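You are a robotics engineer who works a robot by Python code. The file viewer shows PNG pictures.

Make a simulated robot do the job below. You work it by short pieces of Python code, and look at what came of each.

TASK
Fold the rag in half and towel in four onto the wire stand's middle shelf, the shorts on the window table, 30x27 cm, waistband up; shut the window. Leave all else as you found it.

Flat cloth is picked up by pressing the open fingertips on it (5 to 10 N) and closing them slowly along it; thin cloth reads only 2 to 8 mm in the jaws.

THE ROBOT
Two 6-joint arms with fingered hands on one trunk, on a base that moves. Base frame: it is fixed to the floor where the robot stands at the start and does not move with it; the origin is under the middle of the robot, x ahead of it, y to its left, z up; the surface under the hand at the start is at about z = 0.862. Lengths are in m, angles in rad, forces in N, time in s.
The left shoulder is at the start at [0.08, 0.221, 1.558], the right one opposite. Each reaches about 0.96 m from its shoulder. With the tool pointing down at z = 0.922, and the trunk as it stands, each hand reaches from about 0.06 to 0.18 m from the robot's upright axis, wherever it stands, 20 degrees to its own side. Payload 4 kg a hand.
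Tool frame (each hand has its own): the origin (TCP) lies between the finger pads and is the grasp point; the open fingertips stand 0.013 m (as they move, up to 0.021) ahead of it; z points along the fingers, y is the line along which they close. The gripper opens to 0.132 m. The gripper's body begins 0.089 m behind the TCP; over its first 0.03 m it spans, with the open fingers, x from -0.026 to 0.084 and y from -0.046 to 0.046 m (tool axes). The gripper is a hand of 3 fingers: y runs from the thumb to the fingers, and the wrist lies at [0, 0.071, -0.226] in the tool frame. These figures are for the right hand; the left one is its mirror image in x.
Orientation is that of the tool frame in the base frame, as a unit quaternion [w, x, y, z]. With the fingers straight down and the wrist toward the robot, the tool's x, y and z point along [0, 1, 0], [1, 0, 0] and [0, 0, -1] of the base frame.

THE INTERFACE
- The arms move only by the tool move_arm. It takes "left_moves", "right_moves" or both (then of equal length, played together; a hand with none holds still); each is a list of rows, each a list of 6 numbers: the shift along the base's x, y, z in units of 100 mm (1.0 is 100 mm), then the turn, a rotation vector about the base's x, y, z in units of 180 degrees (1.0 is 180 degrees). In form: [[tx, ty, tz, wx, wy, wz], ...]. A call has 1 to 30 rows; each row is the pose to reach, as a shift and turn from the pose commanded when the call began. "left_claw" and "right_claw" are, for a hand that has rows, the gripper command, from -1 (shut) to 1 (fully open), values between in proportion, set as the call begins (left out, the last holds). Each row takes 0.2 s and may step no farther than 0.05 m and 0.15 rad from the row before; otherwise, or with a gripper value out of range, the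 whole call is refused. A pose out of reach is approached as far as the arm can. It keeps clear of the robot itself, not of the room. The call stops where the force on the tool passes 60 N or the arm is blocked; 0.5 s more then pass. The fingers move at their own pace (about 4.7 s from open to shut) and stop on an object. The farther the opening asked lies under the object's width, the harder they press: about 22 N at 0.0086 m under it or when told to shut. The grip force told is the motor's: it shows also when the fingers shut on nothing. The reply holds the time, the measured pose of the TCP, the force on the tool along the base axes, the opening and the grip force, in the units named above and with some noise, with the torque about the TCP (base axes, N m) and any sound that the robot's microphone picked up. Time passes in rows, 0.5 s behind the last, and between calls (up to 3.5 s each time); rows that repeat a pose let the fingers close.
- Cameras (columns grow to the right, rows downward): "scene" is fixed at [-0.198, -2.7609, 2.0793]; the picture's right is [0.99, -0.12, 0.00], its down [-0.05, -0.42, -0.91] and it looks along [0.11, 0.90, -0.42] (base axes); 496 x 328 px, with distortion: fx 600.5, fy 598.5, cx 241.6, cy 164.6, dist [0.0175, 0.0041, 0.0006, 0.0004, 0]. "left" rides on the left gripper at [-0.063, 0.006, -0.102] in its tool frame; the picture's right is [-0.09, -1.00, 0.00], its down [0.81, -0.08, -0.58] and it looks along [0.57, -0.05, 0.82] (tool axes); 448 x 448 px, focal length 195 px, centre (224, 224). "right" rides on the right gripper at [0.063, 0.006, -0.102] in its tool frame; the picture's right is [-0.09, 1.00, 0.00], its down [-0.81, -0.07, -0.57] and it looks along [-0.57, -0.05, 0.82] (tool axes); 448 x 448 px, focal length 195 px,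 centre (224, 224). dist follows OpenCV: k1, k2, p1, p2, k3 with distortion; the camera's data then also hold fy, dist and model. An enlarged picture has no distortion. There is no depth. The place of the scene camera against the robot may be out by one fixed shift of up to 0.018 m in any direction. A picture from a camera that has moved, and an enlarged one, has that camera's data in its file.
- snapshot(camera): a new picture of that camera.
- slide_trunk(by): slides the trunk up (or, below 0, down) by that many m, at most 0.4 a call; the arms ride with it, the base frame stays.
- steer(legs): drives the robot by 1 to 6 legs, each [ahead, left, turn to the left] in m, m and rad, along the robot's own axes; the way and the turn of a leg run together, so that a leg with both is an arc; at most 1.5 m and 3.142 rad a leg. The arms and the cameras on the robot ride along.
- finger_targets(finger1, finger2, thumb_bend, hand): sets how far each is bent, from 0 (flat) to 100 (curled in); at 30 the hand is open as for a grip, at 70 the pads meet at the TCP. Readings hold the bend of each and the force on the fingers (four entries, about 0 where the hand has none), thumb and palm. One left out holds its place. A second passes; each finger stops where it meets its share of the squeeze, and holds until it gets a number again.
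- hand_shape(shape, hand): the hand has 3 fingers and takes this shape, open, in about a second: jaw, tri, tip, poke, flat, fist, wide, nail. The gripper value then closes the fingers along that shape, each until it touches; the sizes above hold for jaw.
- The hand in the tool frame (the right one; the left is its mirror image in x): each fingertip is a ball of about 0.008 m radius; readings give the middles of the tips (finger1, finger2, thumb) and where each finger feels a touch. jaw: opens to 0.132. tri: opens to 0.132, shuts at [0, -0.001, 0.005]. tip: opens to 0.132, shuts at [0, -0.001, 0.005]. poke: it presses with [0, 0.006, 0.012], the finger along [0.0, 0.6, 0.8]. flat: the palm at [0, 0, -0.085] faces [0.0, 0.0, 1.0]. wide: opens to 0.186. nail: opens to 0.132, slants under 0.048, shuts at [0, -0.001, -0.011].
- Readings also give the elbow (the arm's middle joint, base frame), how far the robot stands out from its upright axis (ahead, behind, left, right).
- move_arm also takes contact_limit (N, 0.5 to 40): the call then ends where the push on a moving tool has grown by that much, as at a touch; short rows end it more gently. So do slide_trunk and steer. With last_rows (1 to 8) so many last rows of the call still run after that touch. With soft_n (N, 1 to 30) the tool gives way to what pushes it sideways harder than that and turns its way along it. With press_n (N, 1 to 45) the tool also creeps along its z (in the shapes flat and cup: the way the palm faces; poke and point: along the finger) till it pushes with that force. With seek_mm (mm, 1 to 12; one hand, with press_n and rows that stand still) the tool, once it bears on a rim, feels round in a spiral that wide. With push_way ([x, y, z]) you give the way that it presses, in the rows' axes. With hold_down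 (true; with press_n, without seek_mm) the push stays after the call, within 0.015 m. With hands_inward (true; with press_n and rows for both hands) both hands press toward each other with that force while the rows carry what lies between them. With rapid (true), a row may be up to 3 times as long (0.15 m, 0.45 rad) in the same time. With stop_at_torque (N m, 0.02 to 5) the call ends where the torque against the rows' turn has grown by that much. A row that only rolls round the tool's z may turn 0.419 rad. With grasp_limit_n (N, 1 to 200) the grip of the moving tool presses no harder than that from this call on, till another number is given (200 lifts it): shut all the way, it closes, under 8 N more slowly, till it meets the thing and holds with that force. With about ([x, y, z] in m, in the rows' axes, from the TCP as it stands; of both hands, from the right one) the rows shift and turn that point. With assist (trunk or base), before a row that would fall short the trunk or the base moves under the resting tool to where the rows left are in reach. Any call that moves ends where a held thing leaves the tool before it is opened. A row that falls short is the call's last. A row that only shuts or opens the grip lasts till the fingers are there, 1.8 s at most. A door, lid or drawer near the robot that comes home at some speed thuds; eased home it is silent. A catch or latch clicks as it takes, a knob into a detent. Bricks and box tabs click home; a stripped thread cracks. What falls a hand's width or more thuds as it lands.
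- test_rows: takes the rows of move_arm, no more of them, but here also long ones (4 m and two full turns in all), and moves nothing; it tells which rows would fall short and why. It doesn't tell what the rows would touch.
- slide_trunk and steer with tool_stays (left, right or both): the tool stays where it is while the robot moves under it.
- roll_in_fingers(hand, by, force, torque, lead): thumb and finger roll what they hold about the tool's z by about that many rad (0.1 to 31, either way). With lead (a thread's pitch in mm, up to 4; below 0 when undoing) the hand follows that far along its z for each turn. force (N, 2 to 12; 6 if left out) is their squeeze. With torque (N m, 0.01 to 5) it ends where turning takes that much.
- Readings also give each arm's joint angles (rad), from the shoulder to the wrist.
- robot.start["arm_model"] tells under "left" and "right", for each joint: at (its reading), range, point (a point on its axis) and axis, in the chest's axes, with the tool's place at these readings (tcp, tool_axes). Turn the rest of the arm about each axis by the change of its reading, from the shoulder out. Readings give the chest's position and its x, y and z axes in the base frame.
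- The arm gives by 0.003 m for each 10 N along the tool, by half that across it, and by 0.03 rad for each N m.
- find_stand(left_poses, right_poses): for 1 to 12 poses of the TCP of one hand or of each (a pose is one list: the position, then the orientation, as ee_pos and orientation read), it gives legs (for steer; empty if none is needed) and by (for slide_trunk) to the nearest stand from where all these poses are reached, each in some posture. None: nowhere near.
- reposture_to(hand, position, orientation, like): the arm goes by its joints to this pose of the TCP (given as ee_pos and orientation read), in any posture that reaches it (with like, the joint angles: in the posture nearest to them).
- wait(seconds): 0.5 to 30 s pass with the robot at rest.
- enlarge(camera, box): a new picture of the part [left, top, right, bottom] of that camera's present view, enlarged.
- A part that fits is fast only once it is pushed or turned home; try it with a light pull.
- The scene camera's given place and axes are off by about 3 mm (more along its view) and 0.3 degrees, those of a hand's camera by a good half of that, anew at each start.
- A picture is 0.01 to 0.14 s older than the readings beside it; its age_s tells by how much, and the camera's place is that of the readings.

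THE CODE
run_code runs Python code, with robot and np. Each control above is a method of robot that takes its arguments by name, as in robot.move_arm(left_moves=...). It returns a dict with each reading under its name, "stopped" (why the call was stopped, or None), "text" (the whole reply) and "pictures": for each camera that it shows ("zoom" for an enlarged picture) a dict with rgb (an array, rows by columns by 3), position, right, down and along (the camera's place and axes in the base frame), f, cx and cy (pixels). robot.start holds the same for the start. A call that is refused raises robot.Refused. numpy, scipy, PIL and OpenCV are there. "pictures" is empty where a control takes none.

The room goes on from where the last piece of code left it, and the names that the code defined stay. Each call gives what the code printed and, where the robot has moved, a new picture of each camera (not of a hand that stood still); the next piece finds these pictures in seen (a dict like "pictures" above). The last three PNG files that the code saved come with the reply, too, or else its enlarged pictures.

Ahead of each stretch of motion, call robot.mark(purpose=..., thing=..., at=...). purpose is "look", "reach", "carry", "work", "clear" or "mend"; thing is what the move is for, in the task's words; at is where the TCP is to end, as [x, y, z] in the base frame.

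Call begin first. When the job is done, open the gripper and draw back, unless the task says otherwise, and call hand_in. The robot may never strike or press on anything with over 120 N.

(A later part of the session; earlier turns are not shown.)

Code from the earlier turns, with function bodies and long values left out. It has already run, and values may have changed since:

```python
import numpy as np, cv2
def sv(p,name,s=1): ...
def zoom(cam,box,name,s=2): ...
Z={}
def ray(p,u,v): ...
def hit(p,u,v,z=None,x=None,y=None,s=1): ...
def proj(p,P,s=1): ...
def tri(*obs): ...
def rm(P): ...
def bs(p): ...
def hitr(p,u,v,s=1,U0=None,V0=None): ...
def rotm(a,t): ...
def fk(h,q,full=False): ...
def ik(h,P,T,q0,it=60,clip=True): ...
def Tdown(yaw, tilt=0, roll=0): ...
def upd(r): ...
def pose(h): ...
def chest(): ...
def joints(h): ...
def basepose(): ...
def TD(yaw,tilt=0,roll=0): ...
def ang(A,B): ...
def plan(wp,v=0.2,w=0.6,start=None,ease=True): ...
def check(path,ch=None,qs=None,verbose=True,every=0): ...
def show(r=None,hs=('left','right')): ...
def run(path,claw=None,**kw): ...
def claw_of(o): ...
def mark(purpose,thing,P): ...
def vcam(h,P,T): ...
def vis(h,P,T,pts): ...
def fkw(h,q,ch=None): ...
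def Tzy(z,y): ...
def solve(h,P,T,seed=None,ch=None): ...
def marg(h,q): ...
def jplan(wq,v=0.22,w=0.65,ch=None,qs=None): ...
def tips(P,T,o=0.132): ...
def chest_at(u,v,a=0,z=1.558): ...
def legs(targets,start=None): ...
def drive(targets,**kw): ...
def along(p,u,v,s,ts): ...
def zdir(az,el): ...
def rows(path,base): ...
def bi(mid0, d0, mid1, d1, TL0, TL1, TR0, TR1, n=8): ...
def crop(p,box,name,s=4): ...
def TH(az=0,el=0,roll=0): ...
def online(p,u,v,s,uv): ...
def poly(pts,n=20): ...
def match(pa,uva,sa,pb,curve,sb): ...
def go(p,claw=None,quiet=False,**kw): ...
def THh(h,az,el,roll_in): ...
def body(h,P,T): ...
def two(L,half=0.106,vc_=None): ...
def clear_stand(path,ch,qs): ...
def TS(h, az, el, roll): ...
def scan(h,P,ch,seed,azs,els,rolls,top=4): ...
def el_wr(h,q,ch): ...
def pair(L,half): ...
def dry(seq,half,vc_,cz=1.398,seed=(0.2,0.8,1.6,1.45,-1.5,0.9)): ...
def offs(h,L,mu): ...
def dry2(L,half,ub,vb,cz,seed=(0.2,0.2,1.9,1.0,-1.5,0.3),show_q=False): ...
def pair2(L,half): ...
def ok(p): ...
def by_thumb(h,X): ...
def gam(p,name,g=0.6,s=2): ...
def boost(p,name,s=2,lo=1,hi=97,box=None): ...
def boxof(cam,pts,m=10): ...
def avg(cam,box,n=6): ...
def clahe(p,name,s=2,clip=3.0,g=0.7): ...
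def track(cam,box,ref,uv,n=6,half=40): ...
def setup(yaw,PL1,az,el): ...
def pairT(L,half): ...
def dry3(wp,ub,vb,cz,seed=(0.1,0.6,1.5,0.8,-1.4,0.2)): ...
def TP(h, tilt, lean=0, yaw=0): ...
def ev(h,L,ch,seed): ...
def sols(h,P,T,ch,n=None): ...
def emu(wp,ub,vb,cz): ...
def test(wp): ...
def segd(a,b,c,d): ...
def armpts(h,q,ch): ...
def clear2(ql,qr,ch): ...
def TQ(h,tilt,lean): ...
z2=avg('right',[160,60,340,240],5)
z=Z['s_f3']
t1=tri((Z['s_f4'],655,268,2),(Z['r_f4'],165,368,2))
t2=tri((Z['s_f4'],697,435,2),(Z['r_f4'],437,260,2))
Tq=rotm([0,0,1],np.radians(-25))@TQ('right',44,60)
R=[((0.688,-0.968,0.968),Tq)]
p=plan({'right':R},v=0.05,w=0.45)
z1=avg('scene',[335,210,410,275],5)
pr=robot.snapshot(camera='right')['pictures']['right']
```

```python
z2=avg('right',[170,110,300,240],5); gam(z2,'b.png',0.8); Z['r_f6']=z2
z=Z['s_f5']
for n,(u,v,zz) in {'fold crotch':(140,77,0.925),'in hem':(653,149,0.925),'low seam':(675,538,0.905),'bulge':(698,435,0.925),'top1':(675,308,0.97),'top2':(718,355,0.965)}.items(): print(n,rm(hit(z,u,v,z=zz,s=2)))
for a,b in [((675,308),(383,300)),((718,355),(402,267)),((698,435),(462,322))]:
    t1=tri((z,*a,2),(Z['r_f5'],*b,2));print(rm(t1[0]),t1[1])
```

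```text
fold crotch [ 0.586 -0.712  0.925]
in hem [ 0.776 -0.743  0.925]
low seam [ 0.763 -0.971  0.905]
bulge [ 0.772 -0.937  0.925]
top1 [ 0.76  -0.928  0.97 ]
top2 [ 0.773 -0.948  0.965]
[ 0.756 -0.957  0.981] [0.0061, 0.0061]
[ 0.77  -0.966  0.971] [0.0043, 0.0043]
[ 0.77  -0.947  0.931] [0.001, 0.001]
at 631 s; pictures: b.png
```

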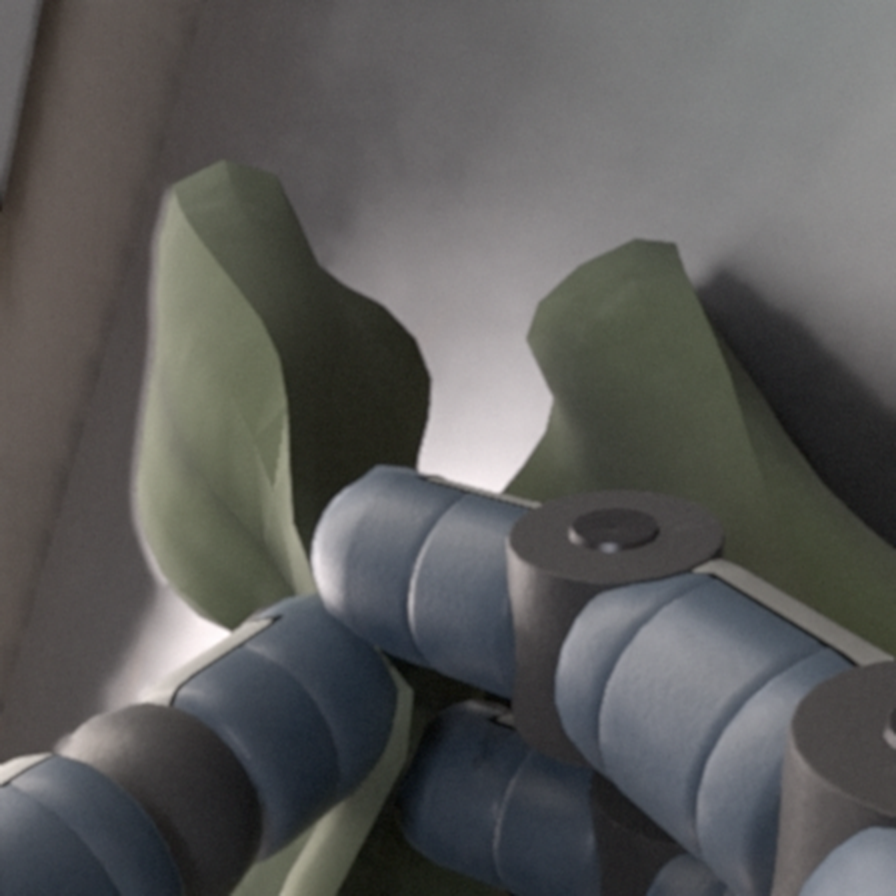

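```python
P,T=pose('right')
mark('clear','shorts',[0.63,-1.04,1.0])
pp=plan({'right':[(P+[-0.012,-0.03,0.0],T),(P+[-0.035,-0.062,0.01],T),(P+[-0.07,-0.075,0.05],rotm([1,0,0],np.radians(-15))@T)]},v=0.1)
pp['right']=[(P,T)]*5+pp['right']
print(ok(pp))
r=go(pp,claw={'right':claw_of(0.042)})
z=avg('scene',[255,170,420,285],4); gam(z,'a.png',0.6); Z['s_f6']=z
```

```text
True
right 13 rows worst 0.0001 margin 0.96 jump 0.10 q [ 0.462  0.375  1.586  1.514 -1.049  1.342] elbow [ 0.106 -0.979  0.966] wrist [ 0.401 -1.128  1.061]
t 634.5 stopped None base [-0.127 -0.677 -0.007] chest z 1.3005
right [ 0.618 -1.043  1.018] z [ 0.894  0.167 -0.415] y [-0.209 -0.664 -0.718] F [2.765 0.059 0.6  ] open 0.0424 grip 0.1 ff [0.0, 0.0, 0.0, 0.0, 0.1, 0.0] q [ 0.464  0.365  1.607  1.508 -1.049  1.349]
at 635 s; pictures: scene, right, a.png
```

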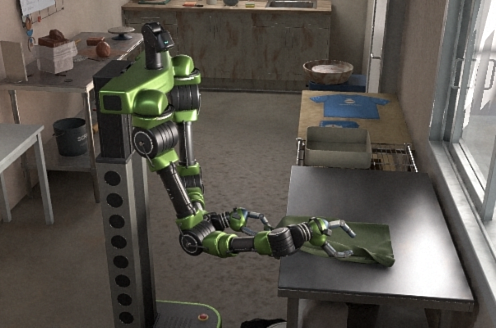

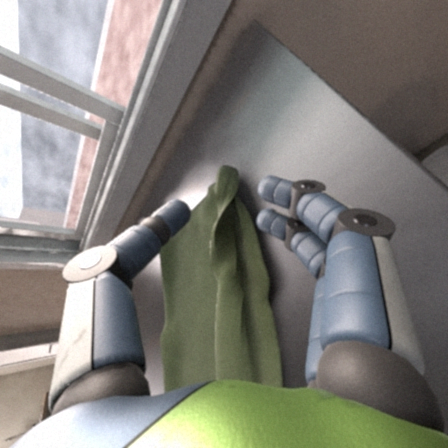

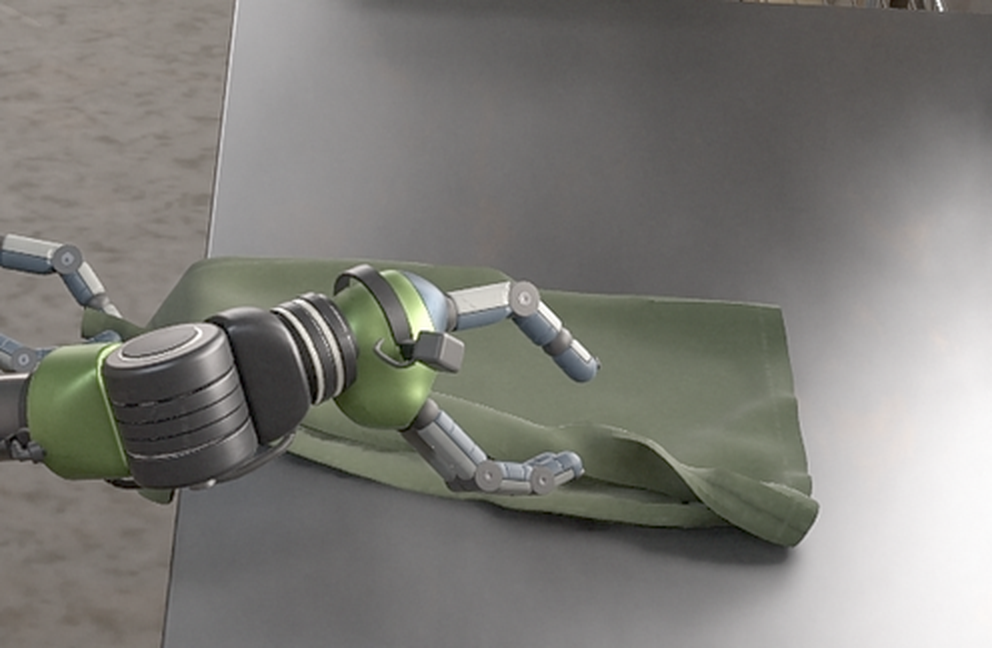

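```python
z2=avg('right',[120,150,350,380],5); gam(z2,'b.png',0.8); Z['r_f7']=z2
z1=avg('scene',[320,215,410,275],5); gam(z1,'a.png',0.6); Z['s_f7']=z1
pl=avg('left',[60,0,360,300],4);gam(pl,'c.png',0.55);Z['l_f7']=pl
z=Z['s_f6']
for n,(u,v,zz) in {'fold crotch':(500,270,0.925),'in hem':(780,307,0.925),'corner bot':(793,546,0.91),'corner top':(818,503,0.94)}.items(): print(n,rm(hit(z,u,v,z=zz,s=2)))
```

```text
fold crotch [ 0.591 -0.713  0.925]
in hem [ 0.775 -0.74   0.925]
corner bot [ 0.759 -0.996  0.91 ]
corner top [ 0.771 -0.994  0.94 ]
at 635 s; pictures: b.png, a.png, c.png
```

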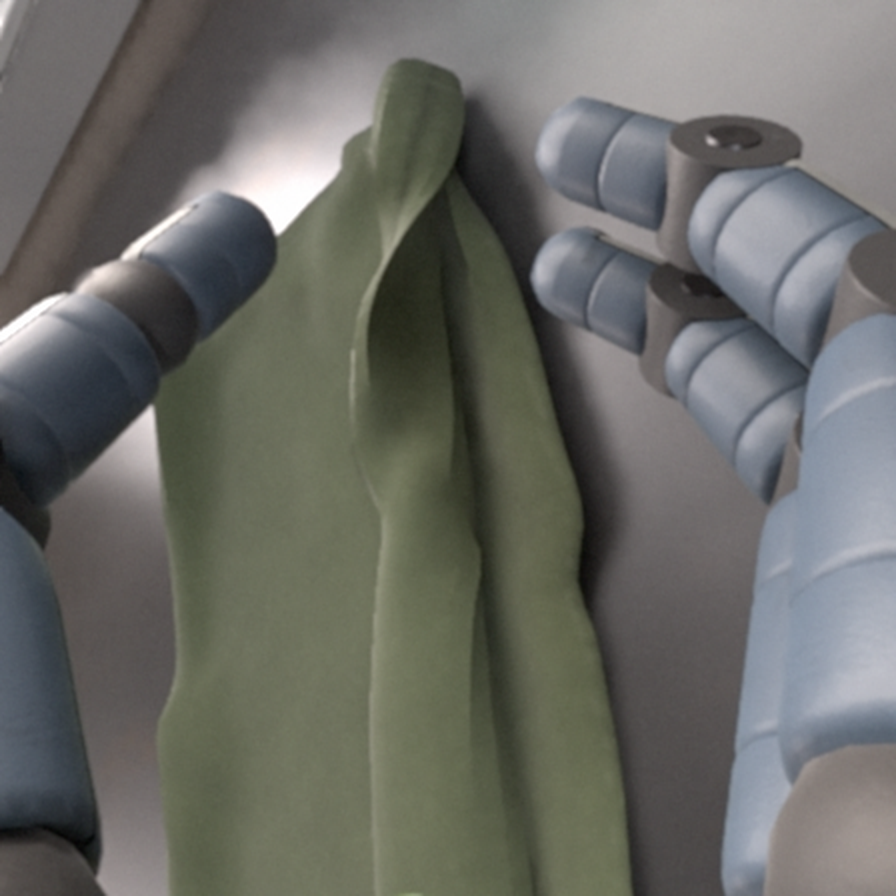

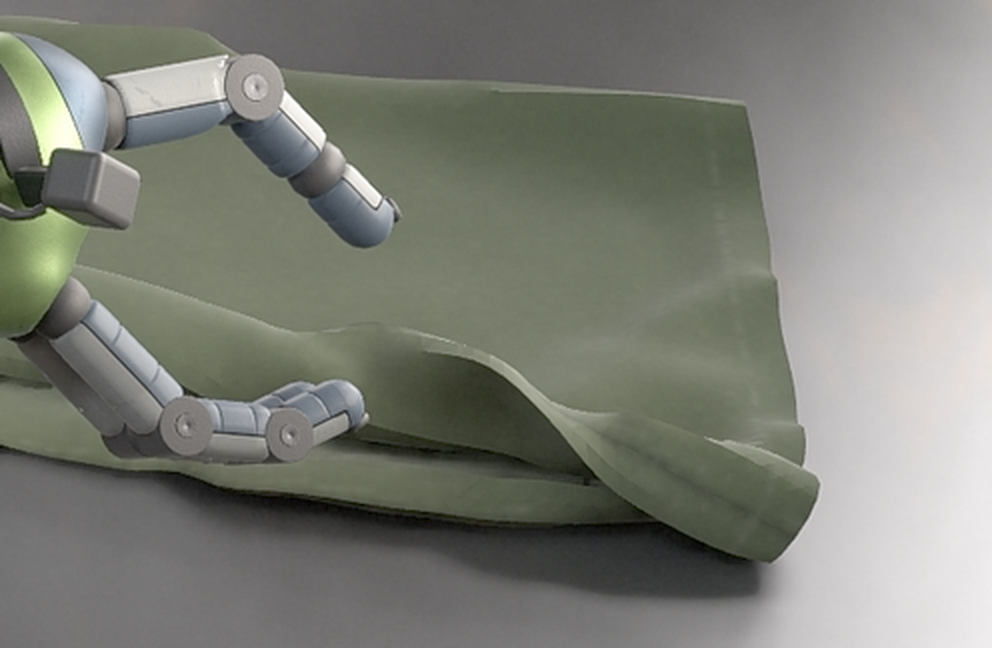

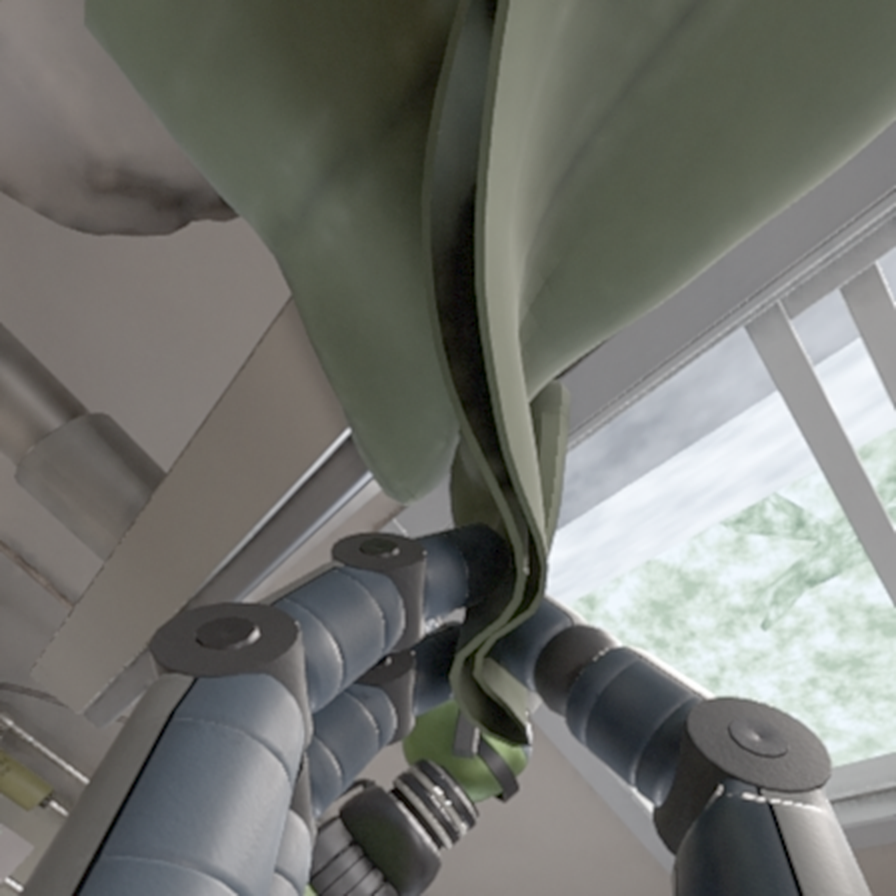

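```python
mark('work','shorts',[0.342,-0.872,0.908])
p=plan({'left':[((0.34,-0.868,0.925),TS('left',14,-4,-155)),((0.342,-0.874,0.905),TS('left',12,2,-175))]},v=0.05,w=0.45)
print(ok(p))
r=go(p,contact_limit=8)
z=avg('scene',[255,170,420,285],4); gam(z,'a.png',0.6); Z['s_f8']=z
z2=avg('right',[120,150,350,380],4); gam(z2,'b.png',0.8); Z['r_f8']=z2
```

```text
True
left 10 rows worst 0.0001 margin 0.43 jump 0.06 q [-1.143  0.121  1.246 -2.428 -1.317 -0.915] elbow [-0.012 -0.535  0.933] wrist [ 0.123 -0.834  0.827]
t 637.0 stopped None base [-0.127 -0.677 -0.007] chest z 1.3005
left [ 0.342 -0.874  0.905] z [ 0.977 -0.21   0.028] y [ 0.01  -0.087 -0.996] F [-0.168  0.268  0.   ] open 0.0 grip 21.9 ff [0.0, 0.0, 0.1, 0.0, 0.0, 0.1] q [-1.15   0.11   1.265 -2.424 -1.309 -0.929]
at 637 s; pictures: scene, left, a.png, b.png
```

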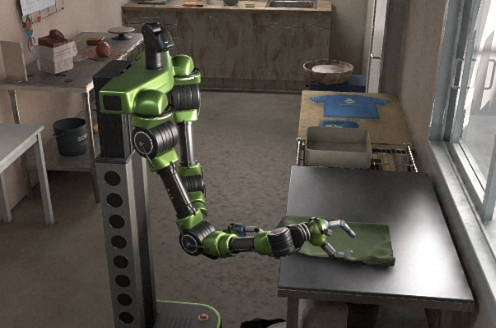

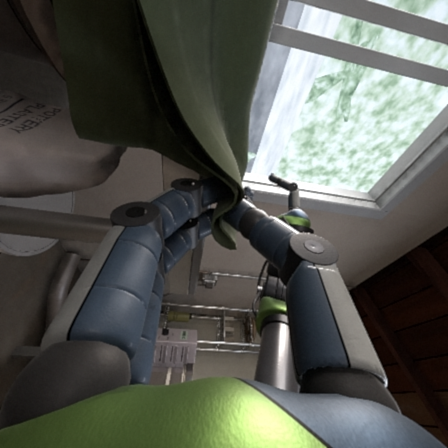

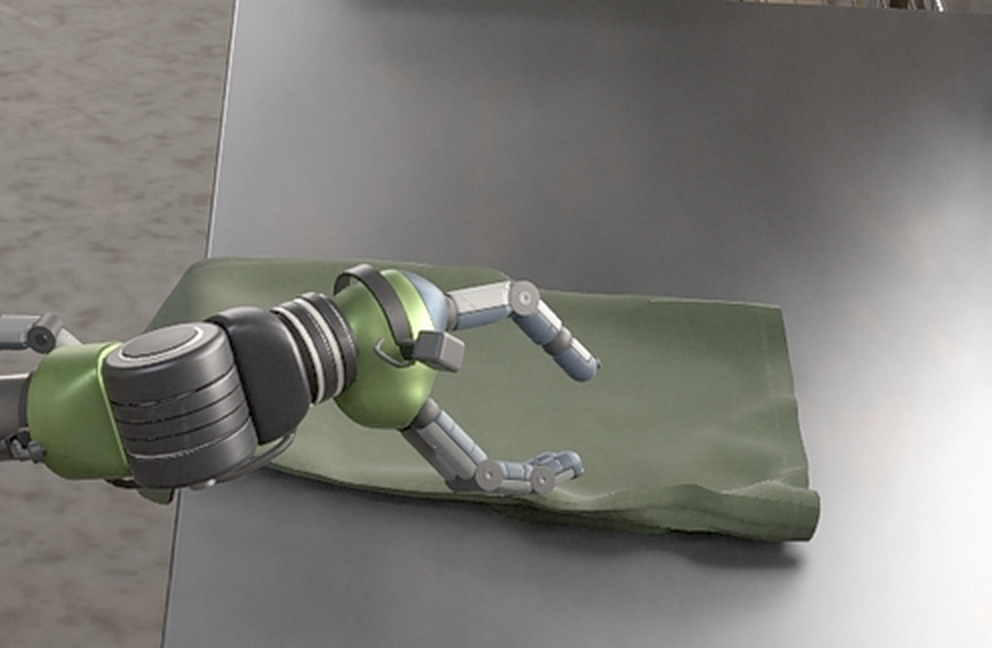

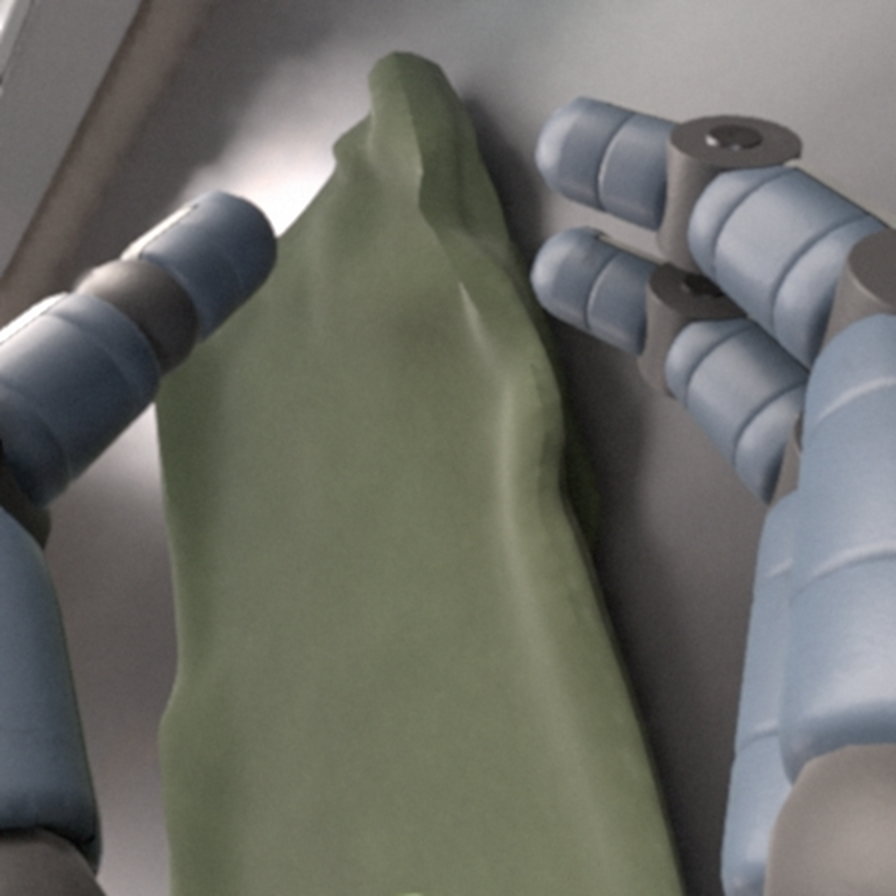

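```python
P,T=pose('left');PR,TR=pose('right')
mark('clear','shorts',[0.305,-0.74,0.92])
Lf=[((0.306,-0.872,0.90),T),((0.303,-0.83,0.92),TS('left',20,-4,-115)),((0.306,-0.745,0.925),TS('left',34,-10,-35))]
R=[((0.60,-1.03,1.04),TR),((0.55,-0.97,1.075),TS('right',18,-30,108)),((0.50,-0.90,1.085),TS('right',15,-32,90))]
pp=plan({'left':Lf,'right':R},v=0.13,w=0.65)
pp={'left':[(P,T)]*4+pp['left'],'right':[(PR,TR)]*4+pp['right']}
print(ok(pp));res=check(pp)
print([round(float(clear2(a,b,chest())),3) for a,b in zip(res['left']['Q'],res['right']['Q'])])
```

```text
True
left 26 rows worst 0.0000 margin 0.31 jump 0.12 q [-0.911 -0.315  2.256 -0.613 -1.328 -0.051] elbow [-0.095 -0.396  0.933] wrist [ 0.107 -0.66   1.021]
right 26 rows worst 0.0001 margin 0.24 jump 0.07 q [ 0.29   0.333  2.143  1.131 -1.762  1.295] elbow [ 0.103 -0.947  0.959] wrist [ 0.333 -1.018  1.205]
[0.194, 0.194, 0.194, 0.194, 0.189, 0.181, 0.177, 0.173, 0.17, 0.167, 0.166, 0.167, 0.169, 0.172, 0.173, 0.174, 0.177, 0.182, 0.189, 0.198, 0.209, 0.221, 0.235, 0.249, 0.259, 0.264]
at 637 s; pictures: scene
```

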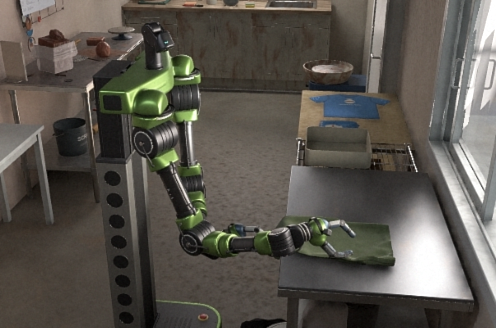

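```python
r=go(pp,claw={'left':claw_of(0.085),'right':claw_of(0.095)},quiet=True)
z=avg('scene',[255,170,420,285],4); gam(z,'a.png',0.6); Z['s_g1']=z
pr=robot.snapshot(camera='right')['pictures']['right'];Z['r_g1']=pr;gam(pr,'b.png',0.8)
pl=robot.snapshot(camera='left')['pictures']['left'];Z['l_g1']=pl;gam(pl,'c.png',0.6)
```

```text
t 644.1 stopped None base [-0.127 -0.677 -0.007] chest z 1.3005
left [ 0.306 -0.745  0.926] z [ 0.818 -0.546 -0.181] y [-0.196 -0.56   0.805] F [-0.442 -1.138 -0.4  ] open 0.0861 grip 0.0 ff [0.0, 0.1, 0.0, 0.1, 0.1, 0.1] q [-0.93  -0.314  2.265 -0.627 -1.353 -0.04 ]
right [ 0.5   -0.899  1.086] z [ 0.816  0.225 -0.533] y [ 0.264 -0.965 -0.003] F [ 2.472 -0.425  0.5  ] open 0.0955 grip 0.1 ff [0.1, 0.0, 0.0, 0.1, 0.1, 0.0] q [ 0.297  0.332  2.155  1.143 -1.772  1.306]
at 644 s; pictures: scene, right, left, a.png, b.png, c.png
```

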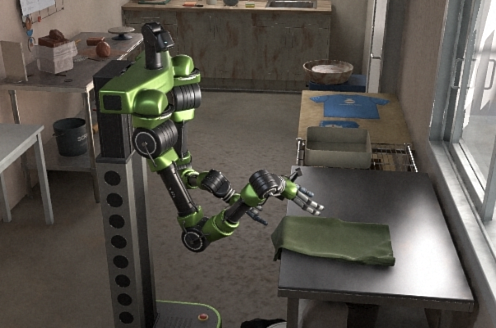

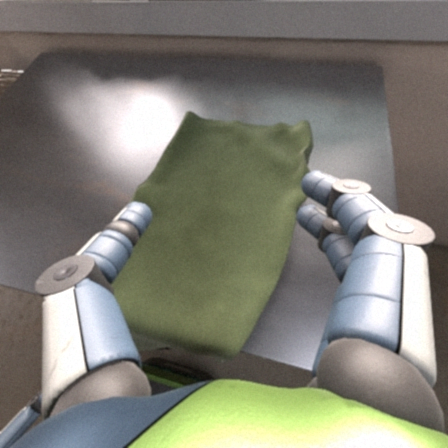

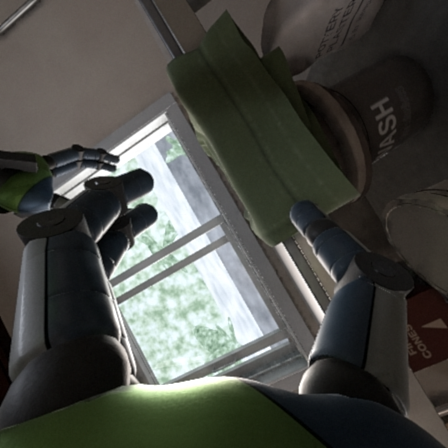

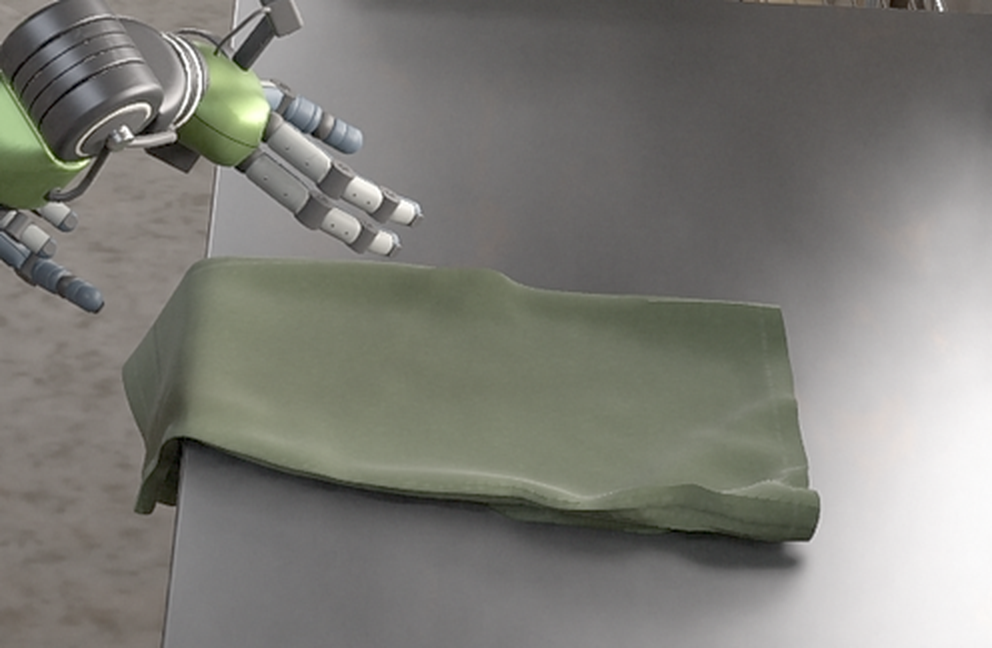

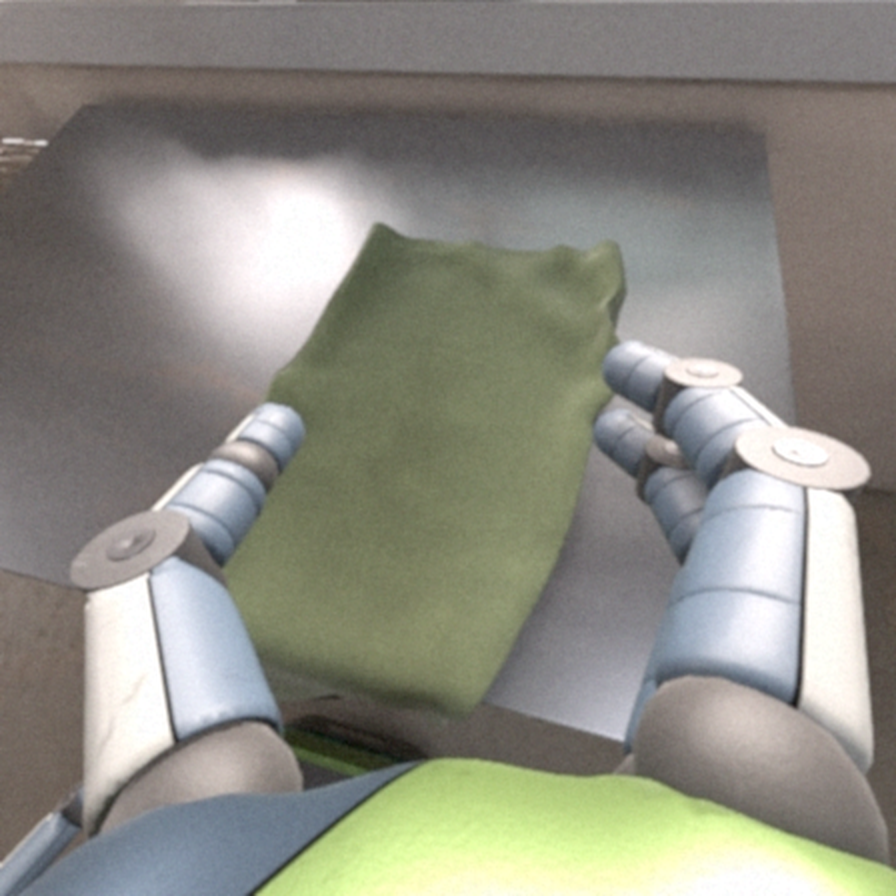

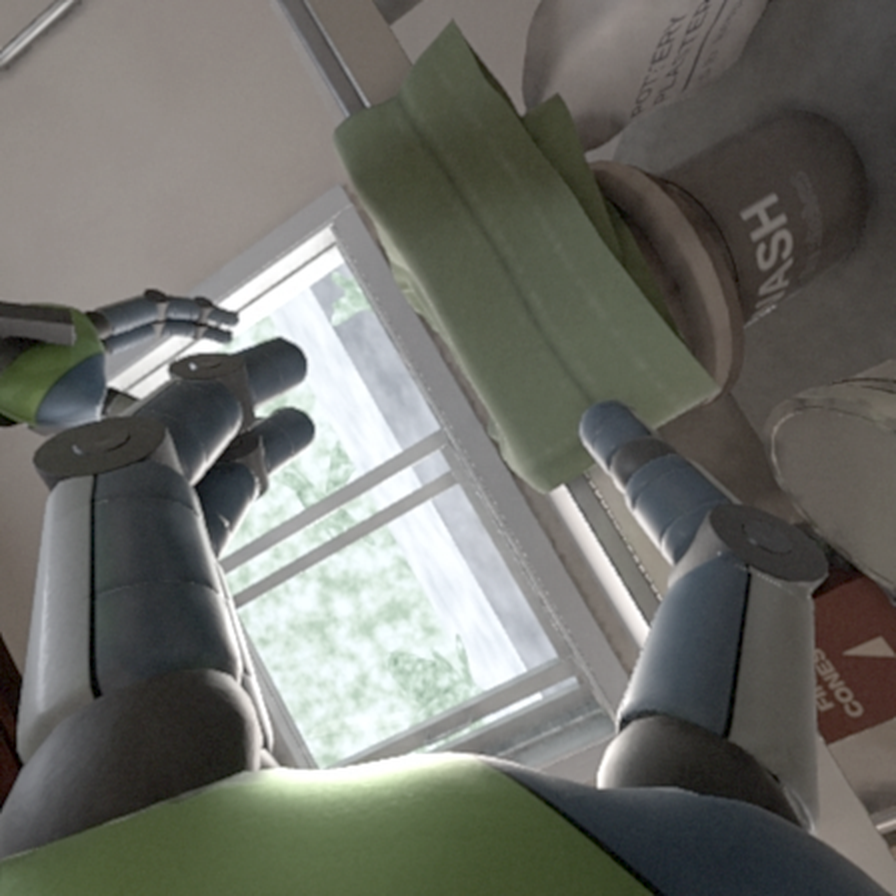

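```python
pr=Z['r_g1'];pl=Z['l_g1'];z=Z['s_g1']
for n,(u,v,zz) in {'in hem':(378,224,0.93),'crotch':(276,375,0.925),'in mid':(303,350,0.925),'fold':(228,565,0.925),'out hem':(615,243,0.94),'out1':(626,290,0.92),'out2':(606,400,0.92),'out3':(585,470,0.92),'out4':(560,560,0.92),'out5':(490,685,0.915),'hem mid':(480,243,0.92)}.items(): print(n,rm(hit(pr,u,v,z=zz,s=2)))
t=tri((pr,378,224,2),(z,780,307,2));print('in hem',rm(t[0]),t[1])
t=tri((pr,612,241,2),(z,815,490,2));print('out hem',rm(t[0]),t[1])
t=tri((pr,280,372,2),(z,500,270,2));print('crotch',rm(t[0]),t[1])
z1=avg('scene',[262,205,302,265],6);gam(z1,'a.png',0.55);Z['s_g2']=z1
l2=avg('left',[150,0,400,260],5);gam(l2,'b.png',0.55);Z['l_g2']=l2
t=tri((pl,720,390,2),(z,123,375,2));print('waist fold',rm(t[0]),t[1])
t=tri((pl,453,20,2),(z,140,513,2));print('A',rm(t[0]),t[1])
t=tri((pl,558,96,2),(z,168,506,2));print('B',rm(t[0]),t[1])
```

```text
in hem [ 0.774 -0.755  0.93 ]
crotch [ 0.593 -0.715  0.925]
in mid [ 0.622 -0.729  0.925]
fold [ 0.44  -0.741  0.925]
out hem [ 0.762 -0.977  0.94 ]
out1 [ 0.731 -0.994  0.92 ]
out2 [ 0.618 -0.985  0.92 ]
out3 [ 0.558 -0.974  0.92 ]
out4 [ 0.491 -0.964  0.92 ]
out5 [ 0.409 -0.931  0.915]
hem mid [ 0.772 -0.857  0.92 ]
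in hem [ 0.772 -0.755  0.933] [0.0013, 0.0013]
out hem [ 0.771 -0.975  0.936] [0.001, 0.001]
crotch [ 0.592 -0.724  0.933] [0.0012, 0.0012]
waist fold [ 0.34  -0.713  0.831] [0.0072, 0.0072]
A [ 0.362 -0.906  0.84 ] [0.001, 0.001]
B [ 0.377 -0.858  0.813] [0.0021, 0.0021]
at 644 s; pictures: a.png, b.png
```

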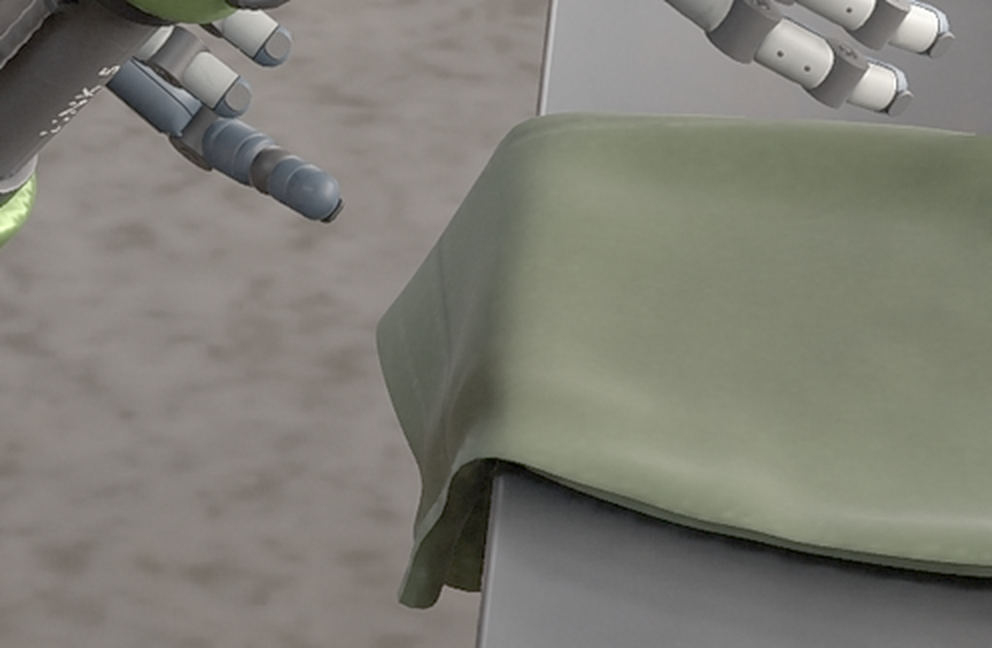

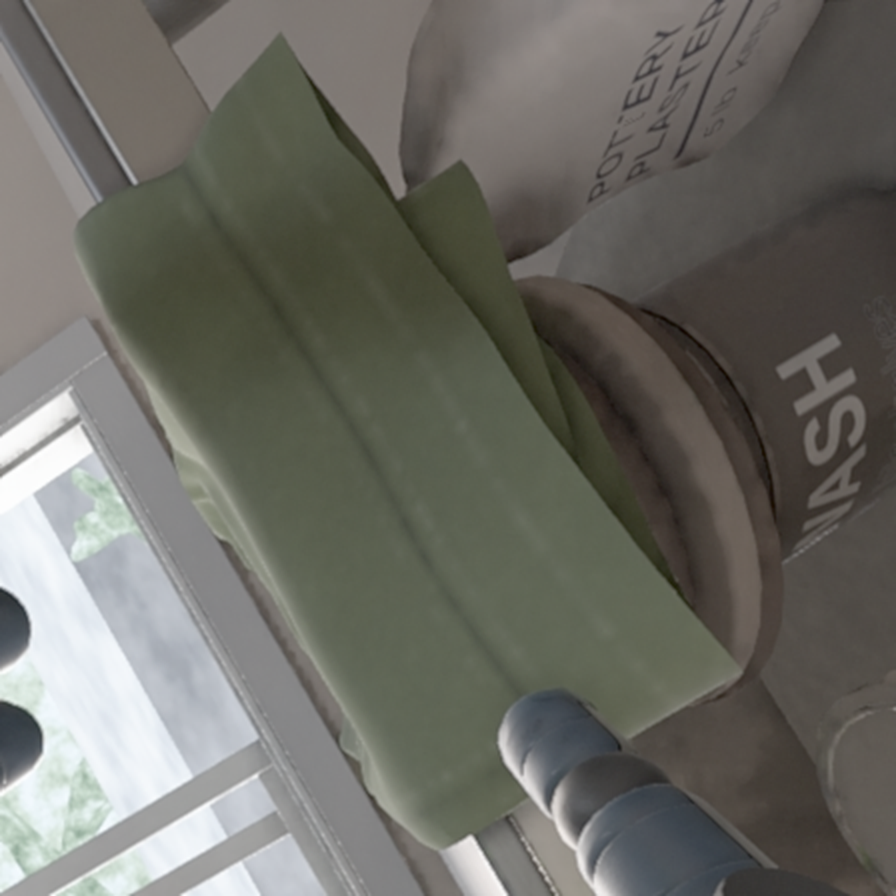

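```python
l2=Z['l_g2']
def uz_line(pic,pts,s):
    o=None;D=[]
    for u,v in pts:
        o,d=ray(pic,(u+.5)/s-.5,(v+.5)/s-.5);o=rm(o);d=rm(d);D.append(d[[0,2]]/np.linalg.norm(d[[0,2]]))
    return o[[0,2]],np.mean(D,0)
def x2(a,b):
    t=np.linalg.solve(np.stack([a[1],-b[1]],1),b[0]-a[0]);return a[0]+t[0]*a[1]
for n,pts in {'top':[(0,40),(98,200)],'slab bottom':[(22,0),(135,183)],'apron bottom':[(140,0),(208,108)]}.items():
    print(n,[hitr(l2,u,v,2,U0=0.393) for u,v in pts],uz_line(l2,pts,2))
print('fold end',hitr(l2,738,668,2,V0=-0.735),hitr(Z['s_g2'],377,340,2,V0=-0.735))
t=tri((l2,738,668,2),(Z['s_g2'],377,340,2));print(rm(t[0]),t[1])
t=tri((l2,280,35,2),(Z['s_g2'],400,600,2));print('A',rm(t[0]),t[1])
t=tri((l2,465,162,2),(Z['s_g2'],475,590,2));print('B',rm(t[0]),t[1])
gam(Z['l_f7'],'a.png',0.55);gam(Z['l_p1'],'b.png',0.6)
def TF(h,el,inw):
    sg=1 if h=='right' else -1
    return rotm([0,1,0],-np.radians(el))@Tzy(np.array([np.cos(np.radians(inw)),sg*np.sin(np.radians(inw)),0]),np.array([0,0,-1.]))
print(TF('right',30,20))
```

```text
top [array([ 0.393, -0.995,  0.899]), array([ 0.393, -0.93 ,  0.898])] (array([0.186, 0.914]), array([ 0.997, -0.075]))
slab bottom [array([ 0.393, -1.001,  0.886]), array([ 0.393, -0.927,  0.885])] (array([0.186, 0.914]), array([ 0.991, -0.135]))
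apron bottom [array([ 0.393, -0.975,  0.855]), array([ 0.393, -0.933,  0.855])] (array([0.186, 0.914]), array([ 0.962, -0.274]))
fold end [ 0.162 -0.735  0.926] [ 0.339 -0.735  0.837]
[ 0.34  -0.713  0.831] [0.0071, 0.0071]
A [ 0.359 -0.904  0.84 ] [0.0001, 0.0001]
B [ 0.38  -0.858  0.812] [0.0039, 0.0039]
[[ 0.296  0.5    0.814]
 [-0.94   0.     0.342]
 [ 0.171 -0.866  0.47 ]]
at 644 s; pictures: a.png, b.png
```

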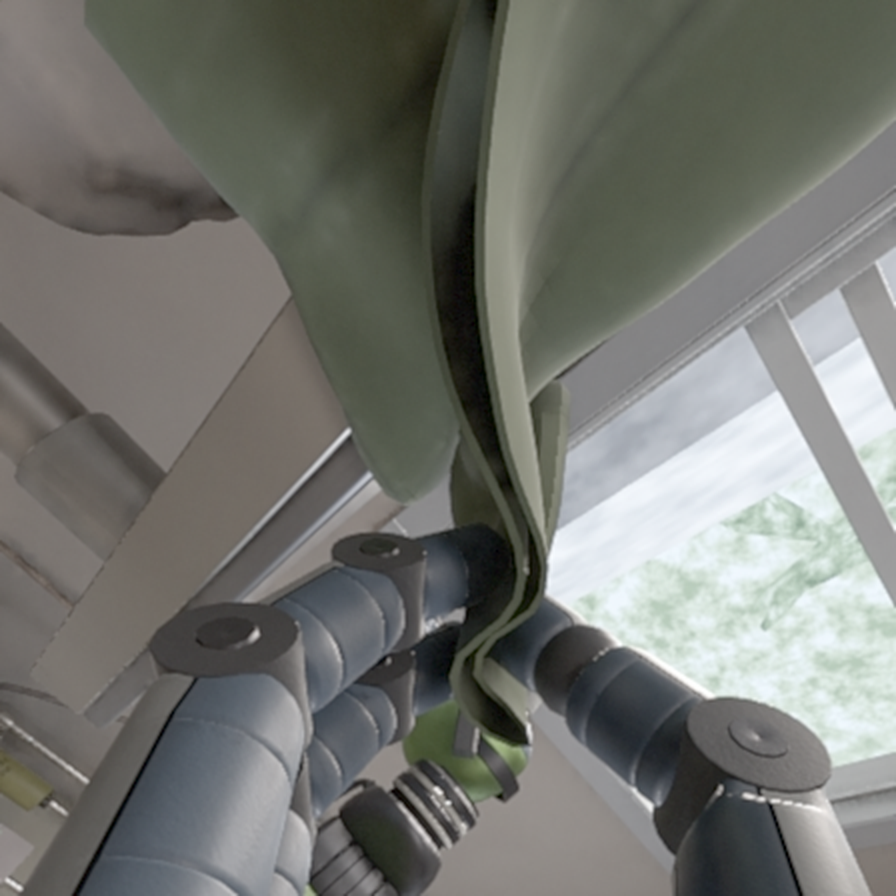

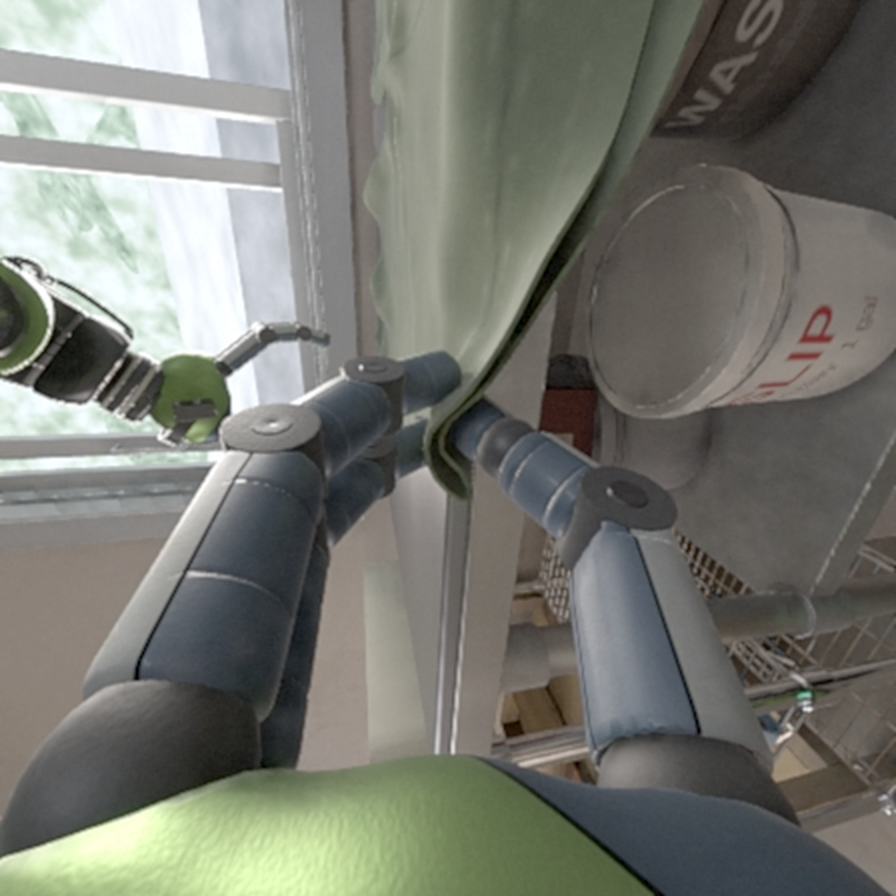

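```python
arc=[(0.335,0.835,22),(0.372,0.872,22),(0.345,0.905,0),(0.37,0.98,-15),(0.44,1.06,-35),(0.53,1.10,-52),(0.63,1.04,-75),(0.685,0.965,-88)]
def evall(h,L,ch):
    outs=[]
    S=[]
    for s in [(0,0,1.5,a,b,c) for a in (-2.5,-1,0,1,2.5) for b in (-1.2,1.2) for c in (-2.8,-1,1,2.8)]:
        q,e=solve(h,np.array(L[0][0]),L[0][1],np.array(s,float),ch)
        if e<1e-3 and not any(abs(q-o).max()<0.05 for o in S): S.append(q)
    for q0 in S:
        o,Q=ev(h,L,ch,q0);outs.append((o,Q))
    return outs
for ub,vb,cz in [(-0.127,-0.677,1.30),(-0.115,-0.80,1.30),(-0.115,-0.80,1.36)]:
    ch=chest_at(ub,vb,0,cz)
    for h,v in (('left',-0.757),('right',-0.848)):
        L=[((u,v,z),TF(h,el,20)) for u,z,el in arc]
        for o,Q in evall(h,L,ch): print((ub,vb,cz),h,o,Q[0].round(2),Q[-1].round(2))
```

```text
(-0.127, -0.677, 1.3) left [0.3, 0.28, 0.52, 0.54, 0.37, 0.0, -0.07, -0.11] [-0.81  0.06  0.86  0.13  1.71  2.67] [-0.33  1.07  0.72  2.86  0.98  0.45]
(-0.127, -0.677, 1.3) right [0.14, 0.17, 0.43, 0.34, 0.15, 0.08, 0.04, 0.04] [ 0.13 -0.2   1.13 -0.33  1.78 -2.86] [ 0.04  0.91  1.   -2.82  1.17  0.07]
(-0.127, -0.677, 1.3) right [0.05, 0.03, 0.16, 0.34, 0.09, -0.06, -0.07, -0.05] [ 0.13 -0.2   1.13  2.81 -1.78  0.28] [ 0.04  0.91  0.99  0.32 -1.16  3.  ]
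(-0.115, -0.8, 1.3) left [0.05, -0.0, 0.09, 0.36, -0.03, -0.1, -0.13, -0.15] [-0.47 -0.18  1.11 -0.04  1.69  2.95] [-0.16  0.88  1.11  2.86  1.21  0.29]
(-0.115, -0.8, 1.3) right [0.03, -0.01, 0.06, 0.35, -0.12, -0.11, -0.11, -0.11] [-0.45 -0.18  1.11 -0.05  1.69  2.97] [-0.15  0.91  1.    0.18 -1.13  3.  ]
(-0.115, -0.8, 1.36) left [0.03, 0.01, 0.06, 0.21, -0.14, -0.11, -0.11, -0.1] [-0.47  0.03  0.62 -0.05  1.97  2.94] [-0.15  0.87  0.9   0.19 -0.99  3.  ]
(-0.115, -0.8, 1.36) right [0.03, -0.0, 0.03, 0.17, -0.13, -0.11, -0.11, -0.1] [-0.45  0.02  0.62 -0.06  1.97  2.95] [-0.15  0.87  0.9   0.19 -1.    3.  ]
at 644 s; pictures: none, as the robot has not moved
```

```python
for ub,vb,cz in [(-0.127,-0.677,1.30),(-0.115,-0.80,1.30),(-0.115,-0.80,1.35)]:
  ch=chest_at(ub,vb,0,cz)
  for inw in (32,42):
    for h,v in (('left',-0.757),('right',-0.848)):
        L=[((u,v,z),TF(h,el,inw)) for u,z,el in arc]
        sg=1 if h=='left' else -1
        q0,e=solve(h,np.array(L[0][0]),L[0][1],np.array([-0.3,0,1.0,0.3*sg,1.7,2.6*sg]),ch)
        o,Q=ev(h,L,ch,q0);print((ub,vb,cz),inw,h,o,Q[0].round(2),Q[5].round(2),Q[-1].round(2))
```

```text
(-0.127, -0.677, 1.3) 32 left [0.09, 0.01, 0.09, 0.44, -0.0, -0.09, -0.15, -0.18] [-0.66 -0.01  0.97 -0.1   1.61  2.91] [-0.42  0.42  2.03  2.86  1.    0.44] [-0.27  0.97  0.89  2.86  1.01  0.43]
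(-0.127, -0.677, 1.3) 32 right [0.14, 0.28, 0.74, 0.41, 0.23, 0.38, 0.28, 0.27] [ 0.29 -0.15  1.11 -0.54  1.86 -2.62] [ 0.17  0.36  2.11 -2.48  1.14  0.04] [ 0.11  0.91  0.94 -2.59  1.13  0.04]
(-0.127, -0.677, 1.3) 42 left [-0.04, -0.06, -0.09, -0.13, -0.09, -0.14, -0.15, -0.12] [-0.54 -0.03  1.03 -0.3   1.58  3.  ] [-0.34  0.42  1.98  0.26 -0.9   3.  ] [-0.22  0.99  0.71  0.51 -0.83  3.  ]
(-0.127, -0.677, 1.3) 42 right [0.05, 0.18, 0.63, 0.49, 0.33, 0.54, 0.48, 0.47] [ 0.38 -0.09  1.09 -0.68  1.95 -2.46] [ 0.24  0.37  2.03 -2.24  1.11 -0.  ] [ 0.15  0.91  0.85 -2.39  1.09 -0.01]
(-0.115, -0.8, 1.3) 32 left [-0.06, -0.08, -0.12, -0.2, -0.04, -0.1, -0.12, -0.1] [-0.26 -0.19  1.16 -0.31  1.68  3.  ] [-0.14  0.35  2.16  0.31 -1.08  3.  ] [-0.09  0.88  1.    0.4  -1.08  3.  ]
(-0.115, -0.8, 1.3) 32 right [-0.01, 0.05, 0.2, 0.38, 0.16, 0.05, 0.08, 0.13] [-0.24 -0.19  1.15 -0.32  1.69 -3.  ] [-0.14  0.33  2.16 -2.82  1.07  0.24] [-0.08  0.86  1.03 -2.74  1.09  0.25]
(-0.115, -0.8, 1.3) 42 left [-0.12, -0.15, -0.22, -0.34, 0.13, -0.09, -0.11, -0.09] [-0.11 -0.2   1.21 -0.5   1.71  3.  ] [-0.06  0.33  2.11  0.57 -1.01  3.  ] [-0.04  0.86  0.97  0.61 -1.03  3.  ]
(-0.115, -0.8, 1.3) 42 right [0.2, 0.27, 0.58, 0.43, 0.25, 0.31, 0.28, 0.33] [-0.09 -0.17  1.16 -0.51  1.73 -2.8 ] [-0.05  0.32  2.11 -2.55  1.    0.18] [-0.03  0.84  1.   -2.53  1.03  0.21]
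(-0.115, -0.8, 1.35) 32 left [-0.05, -0.07, -0.11, -0.18, 0.02, -0.09, -0.11, -0.09] [-0.26 -0.05  0.8  -0.32  1.88  3.  ] [-0.14  0.25  2.11  0.34 -0.94  3.  ] [-0.09  0.85  0.91  0.43 -0.97  3.  ]
(-0.115, -0.8, 1.35) 32 right [-0.02, -0.0, 0.16, 0.47, 0.29, 0.08, 0.1, 0.16] [-0.24 -0.05  0.8  -0.33  1.88 -3.  ] [-0.14  0.24  2.11 -2.78  0.93  0.18] [-0.08  0.83  0.94 -2.71  0.97  0.19]
(-0.115, -0.8, 1.35) 42 left [-0.1, -0.12, -0.2, -0.31, 0.35, -0.06, -0.1, -0.07] [-0.11 -0.06  0.86 -0.53  1.89  3.  ] [-0.06  0.24  2.05  0.63 -0.88  3.  ] [-0.04  0.83  0.87  0.66 -0.92  3.  ]
(-0.115, -0.8, 1.35) 42 right [0.09, 0.18, 0.5, 0.58, 0.35, 0.37, 0.32, 0.38] [-0.09 -0.03  0.82 -0.54  1.91 -2.91] [-0.05  0.23  2.05 -2.5   0.88  0.08] [-0.03  0.82  0.89 -2.48  0.93  0.12]
at 644 s; pictures: none, as the robot has not moved
```

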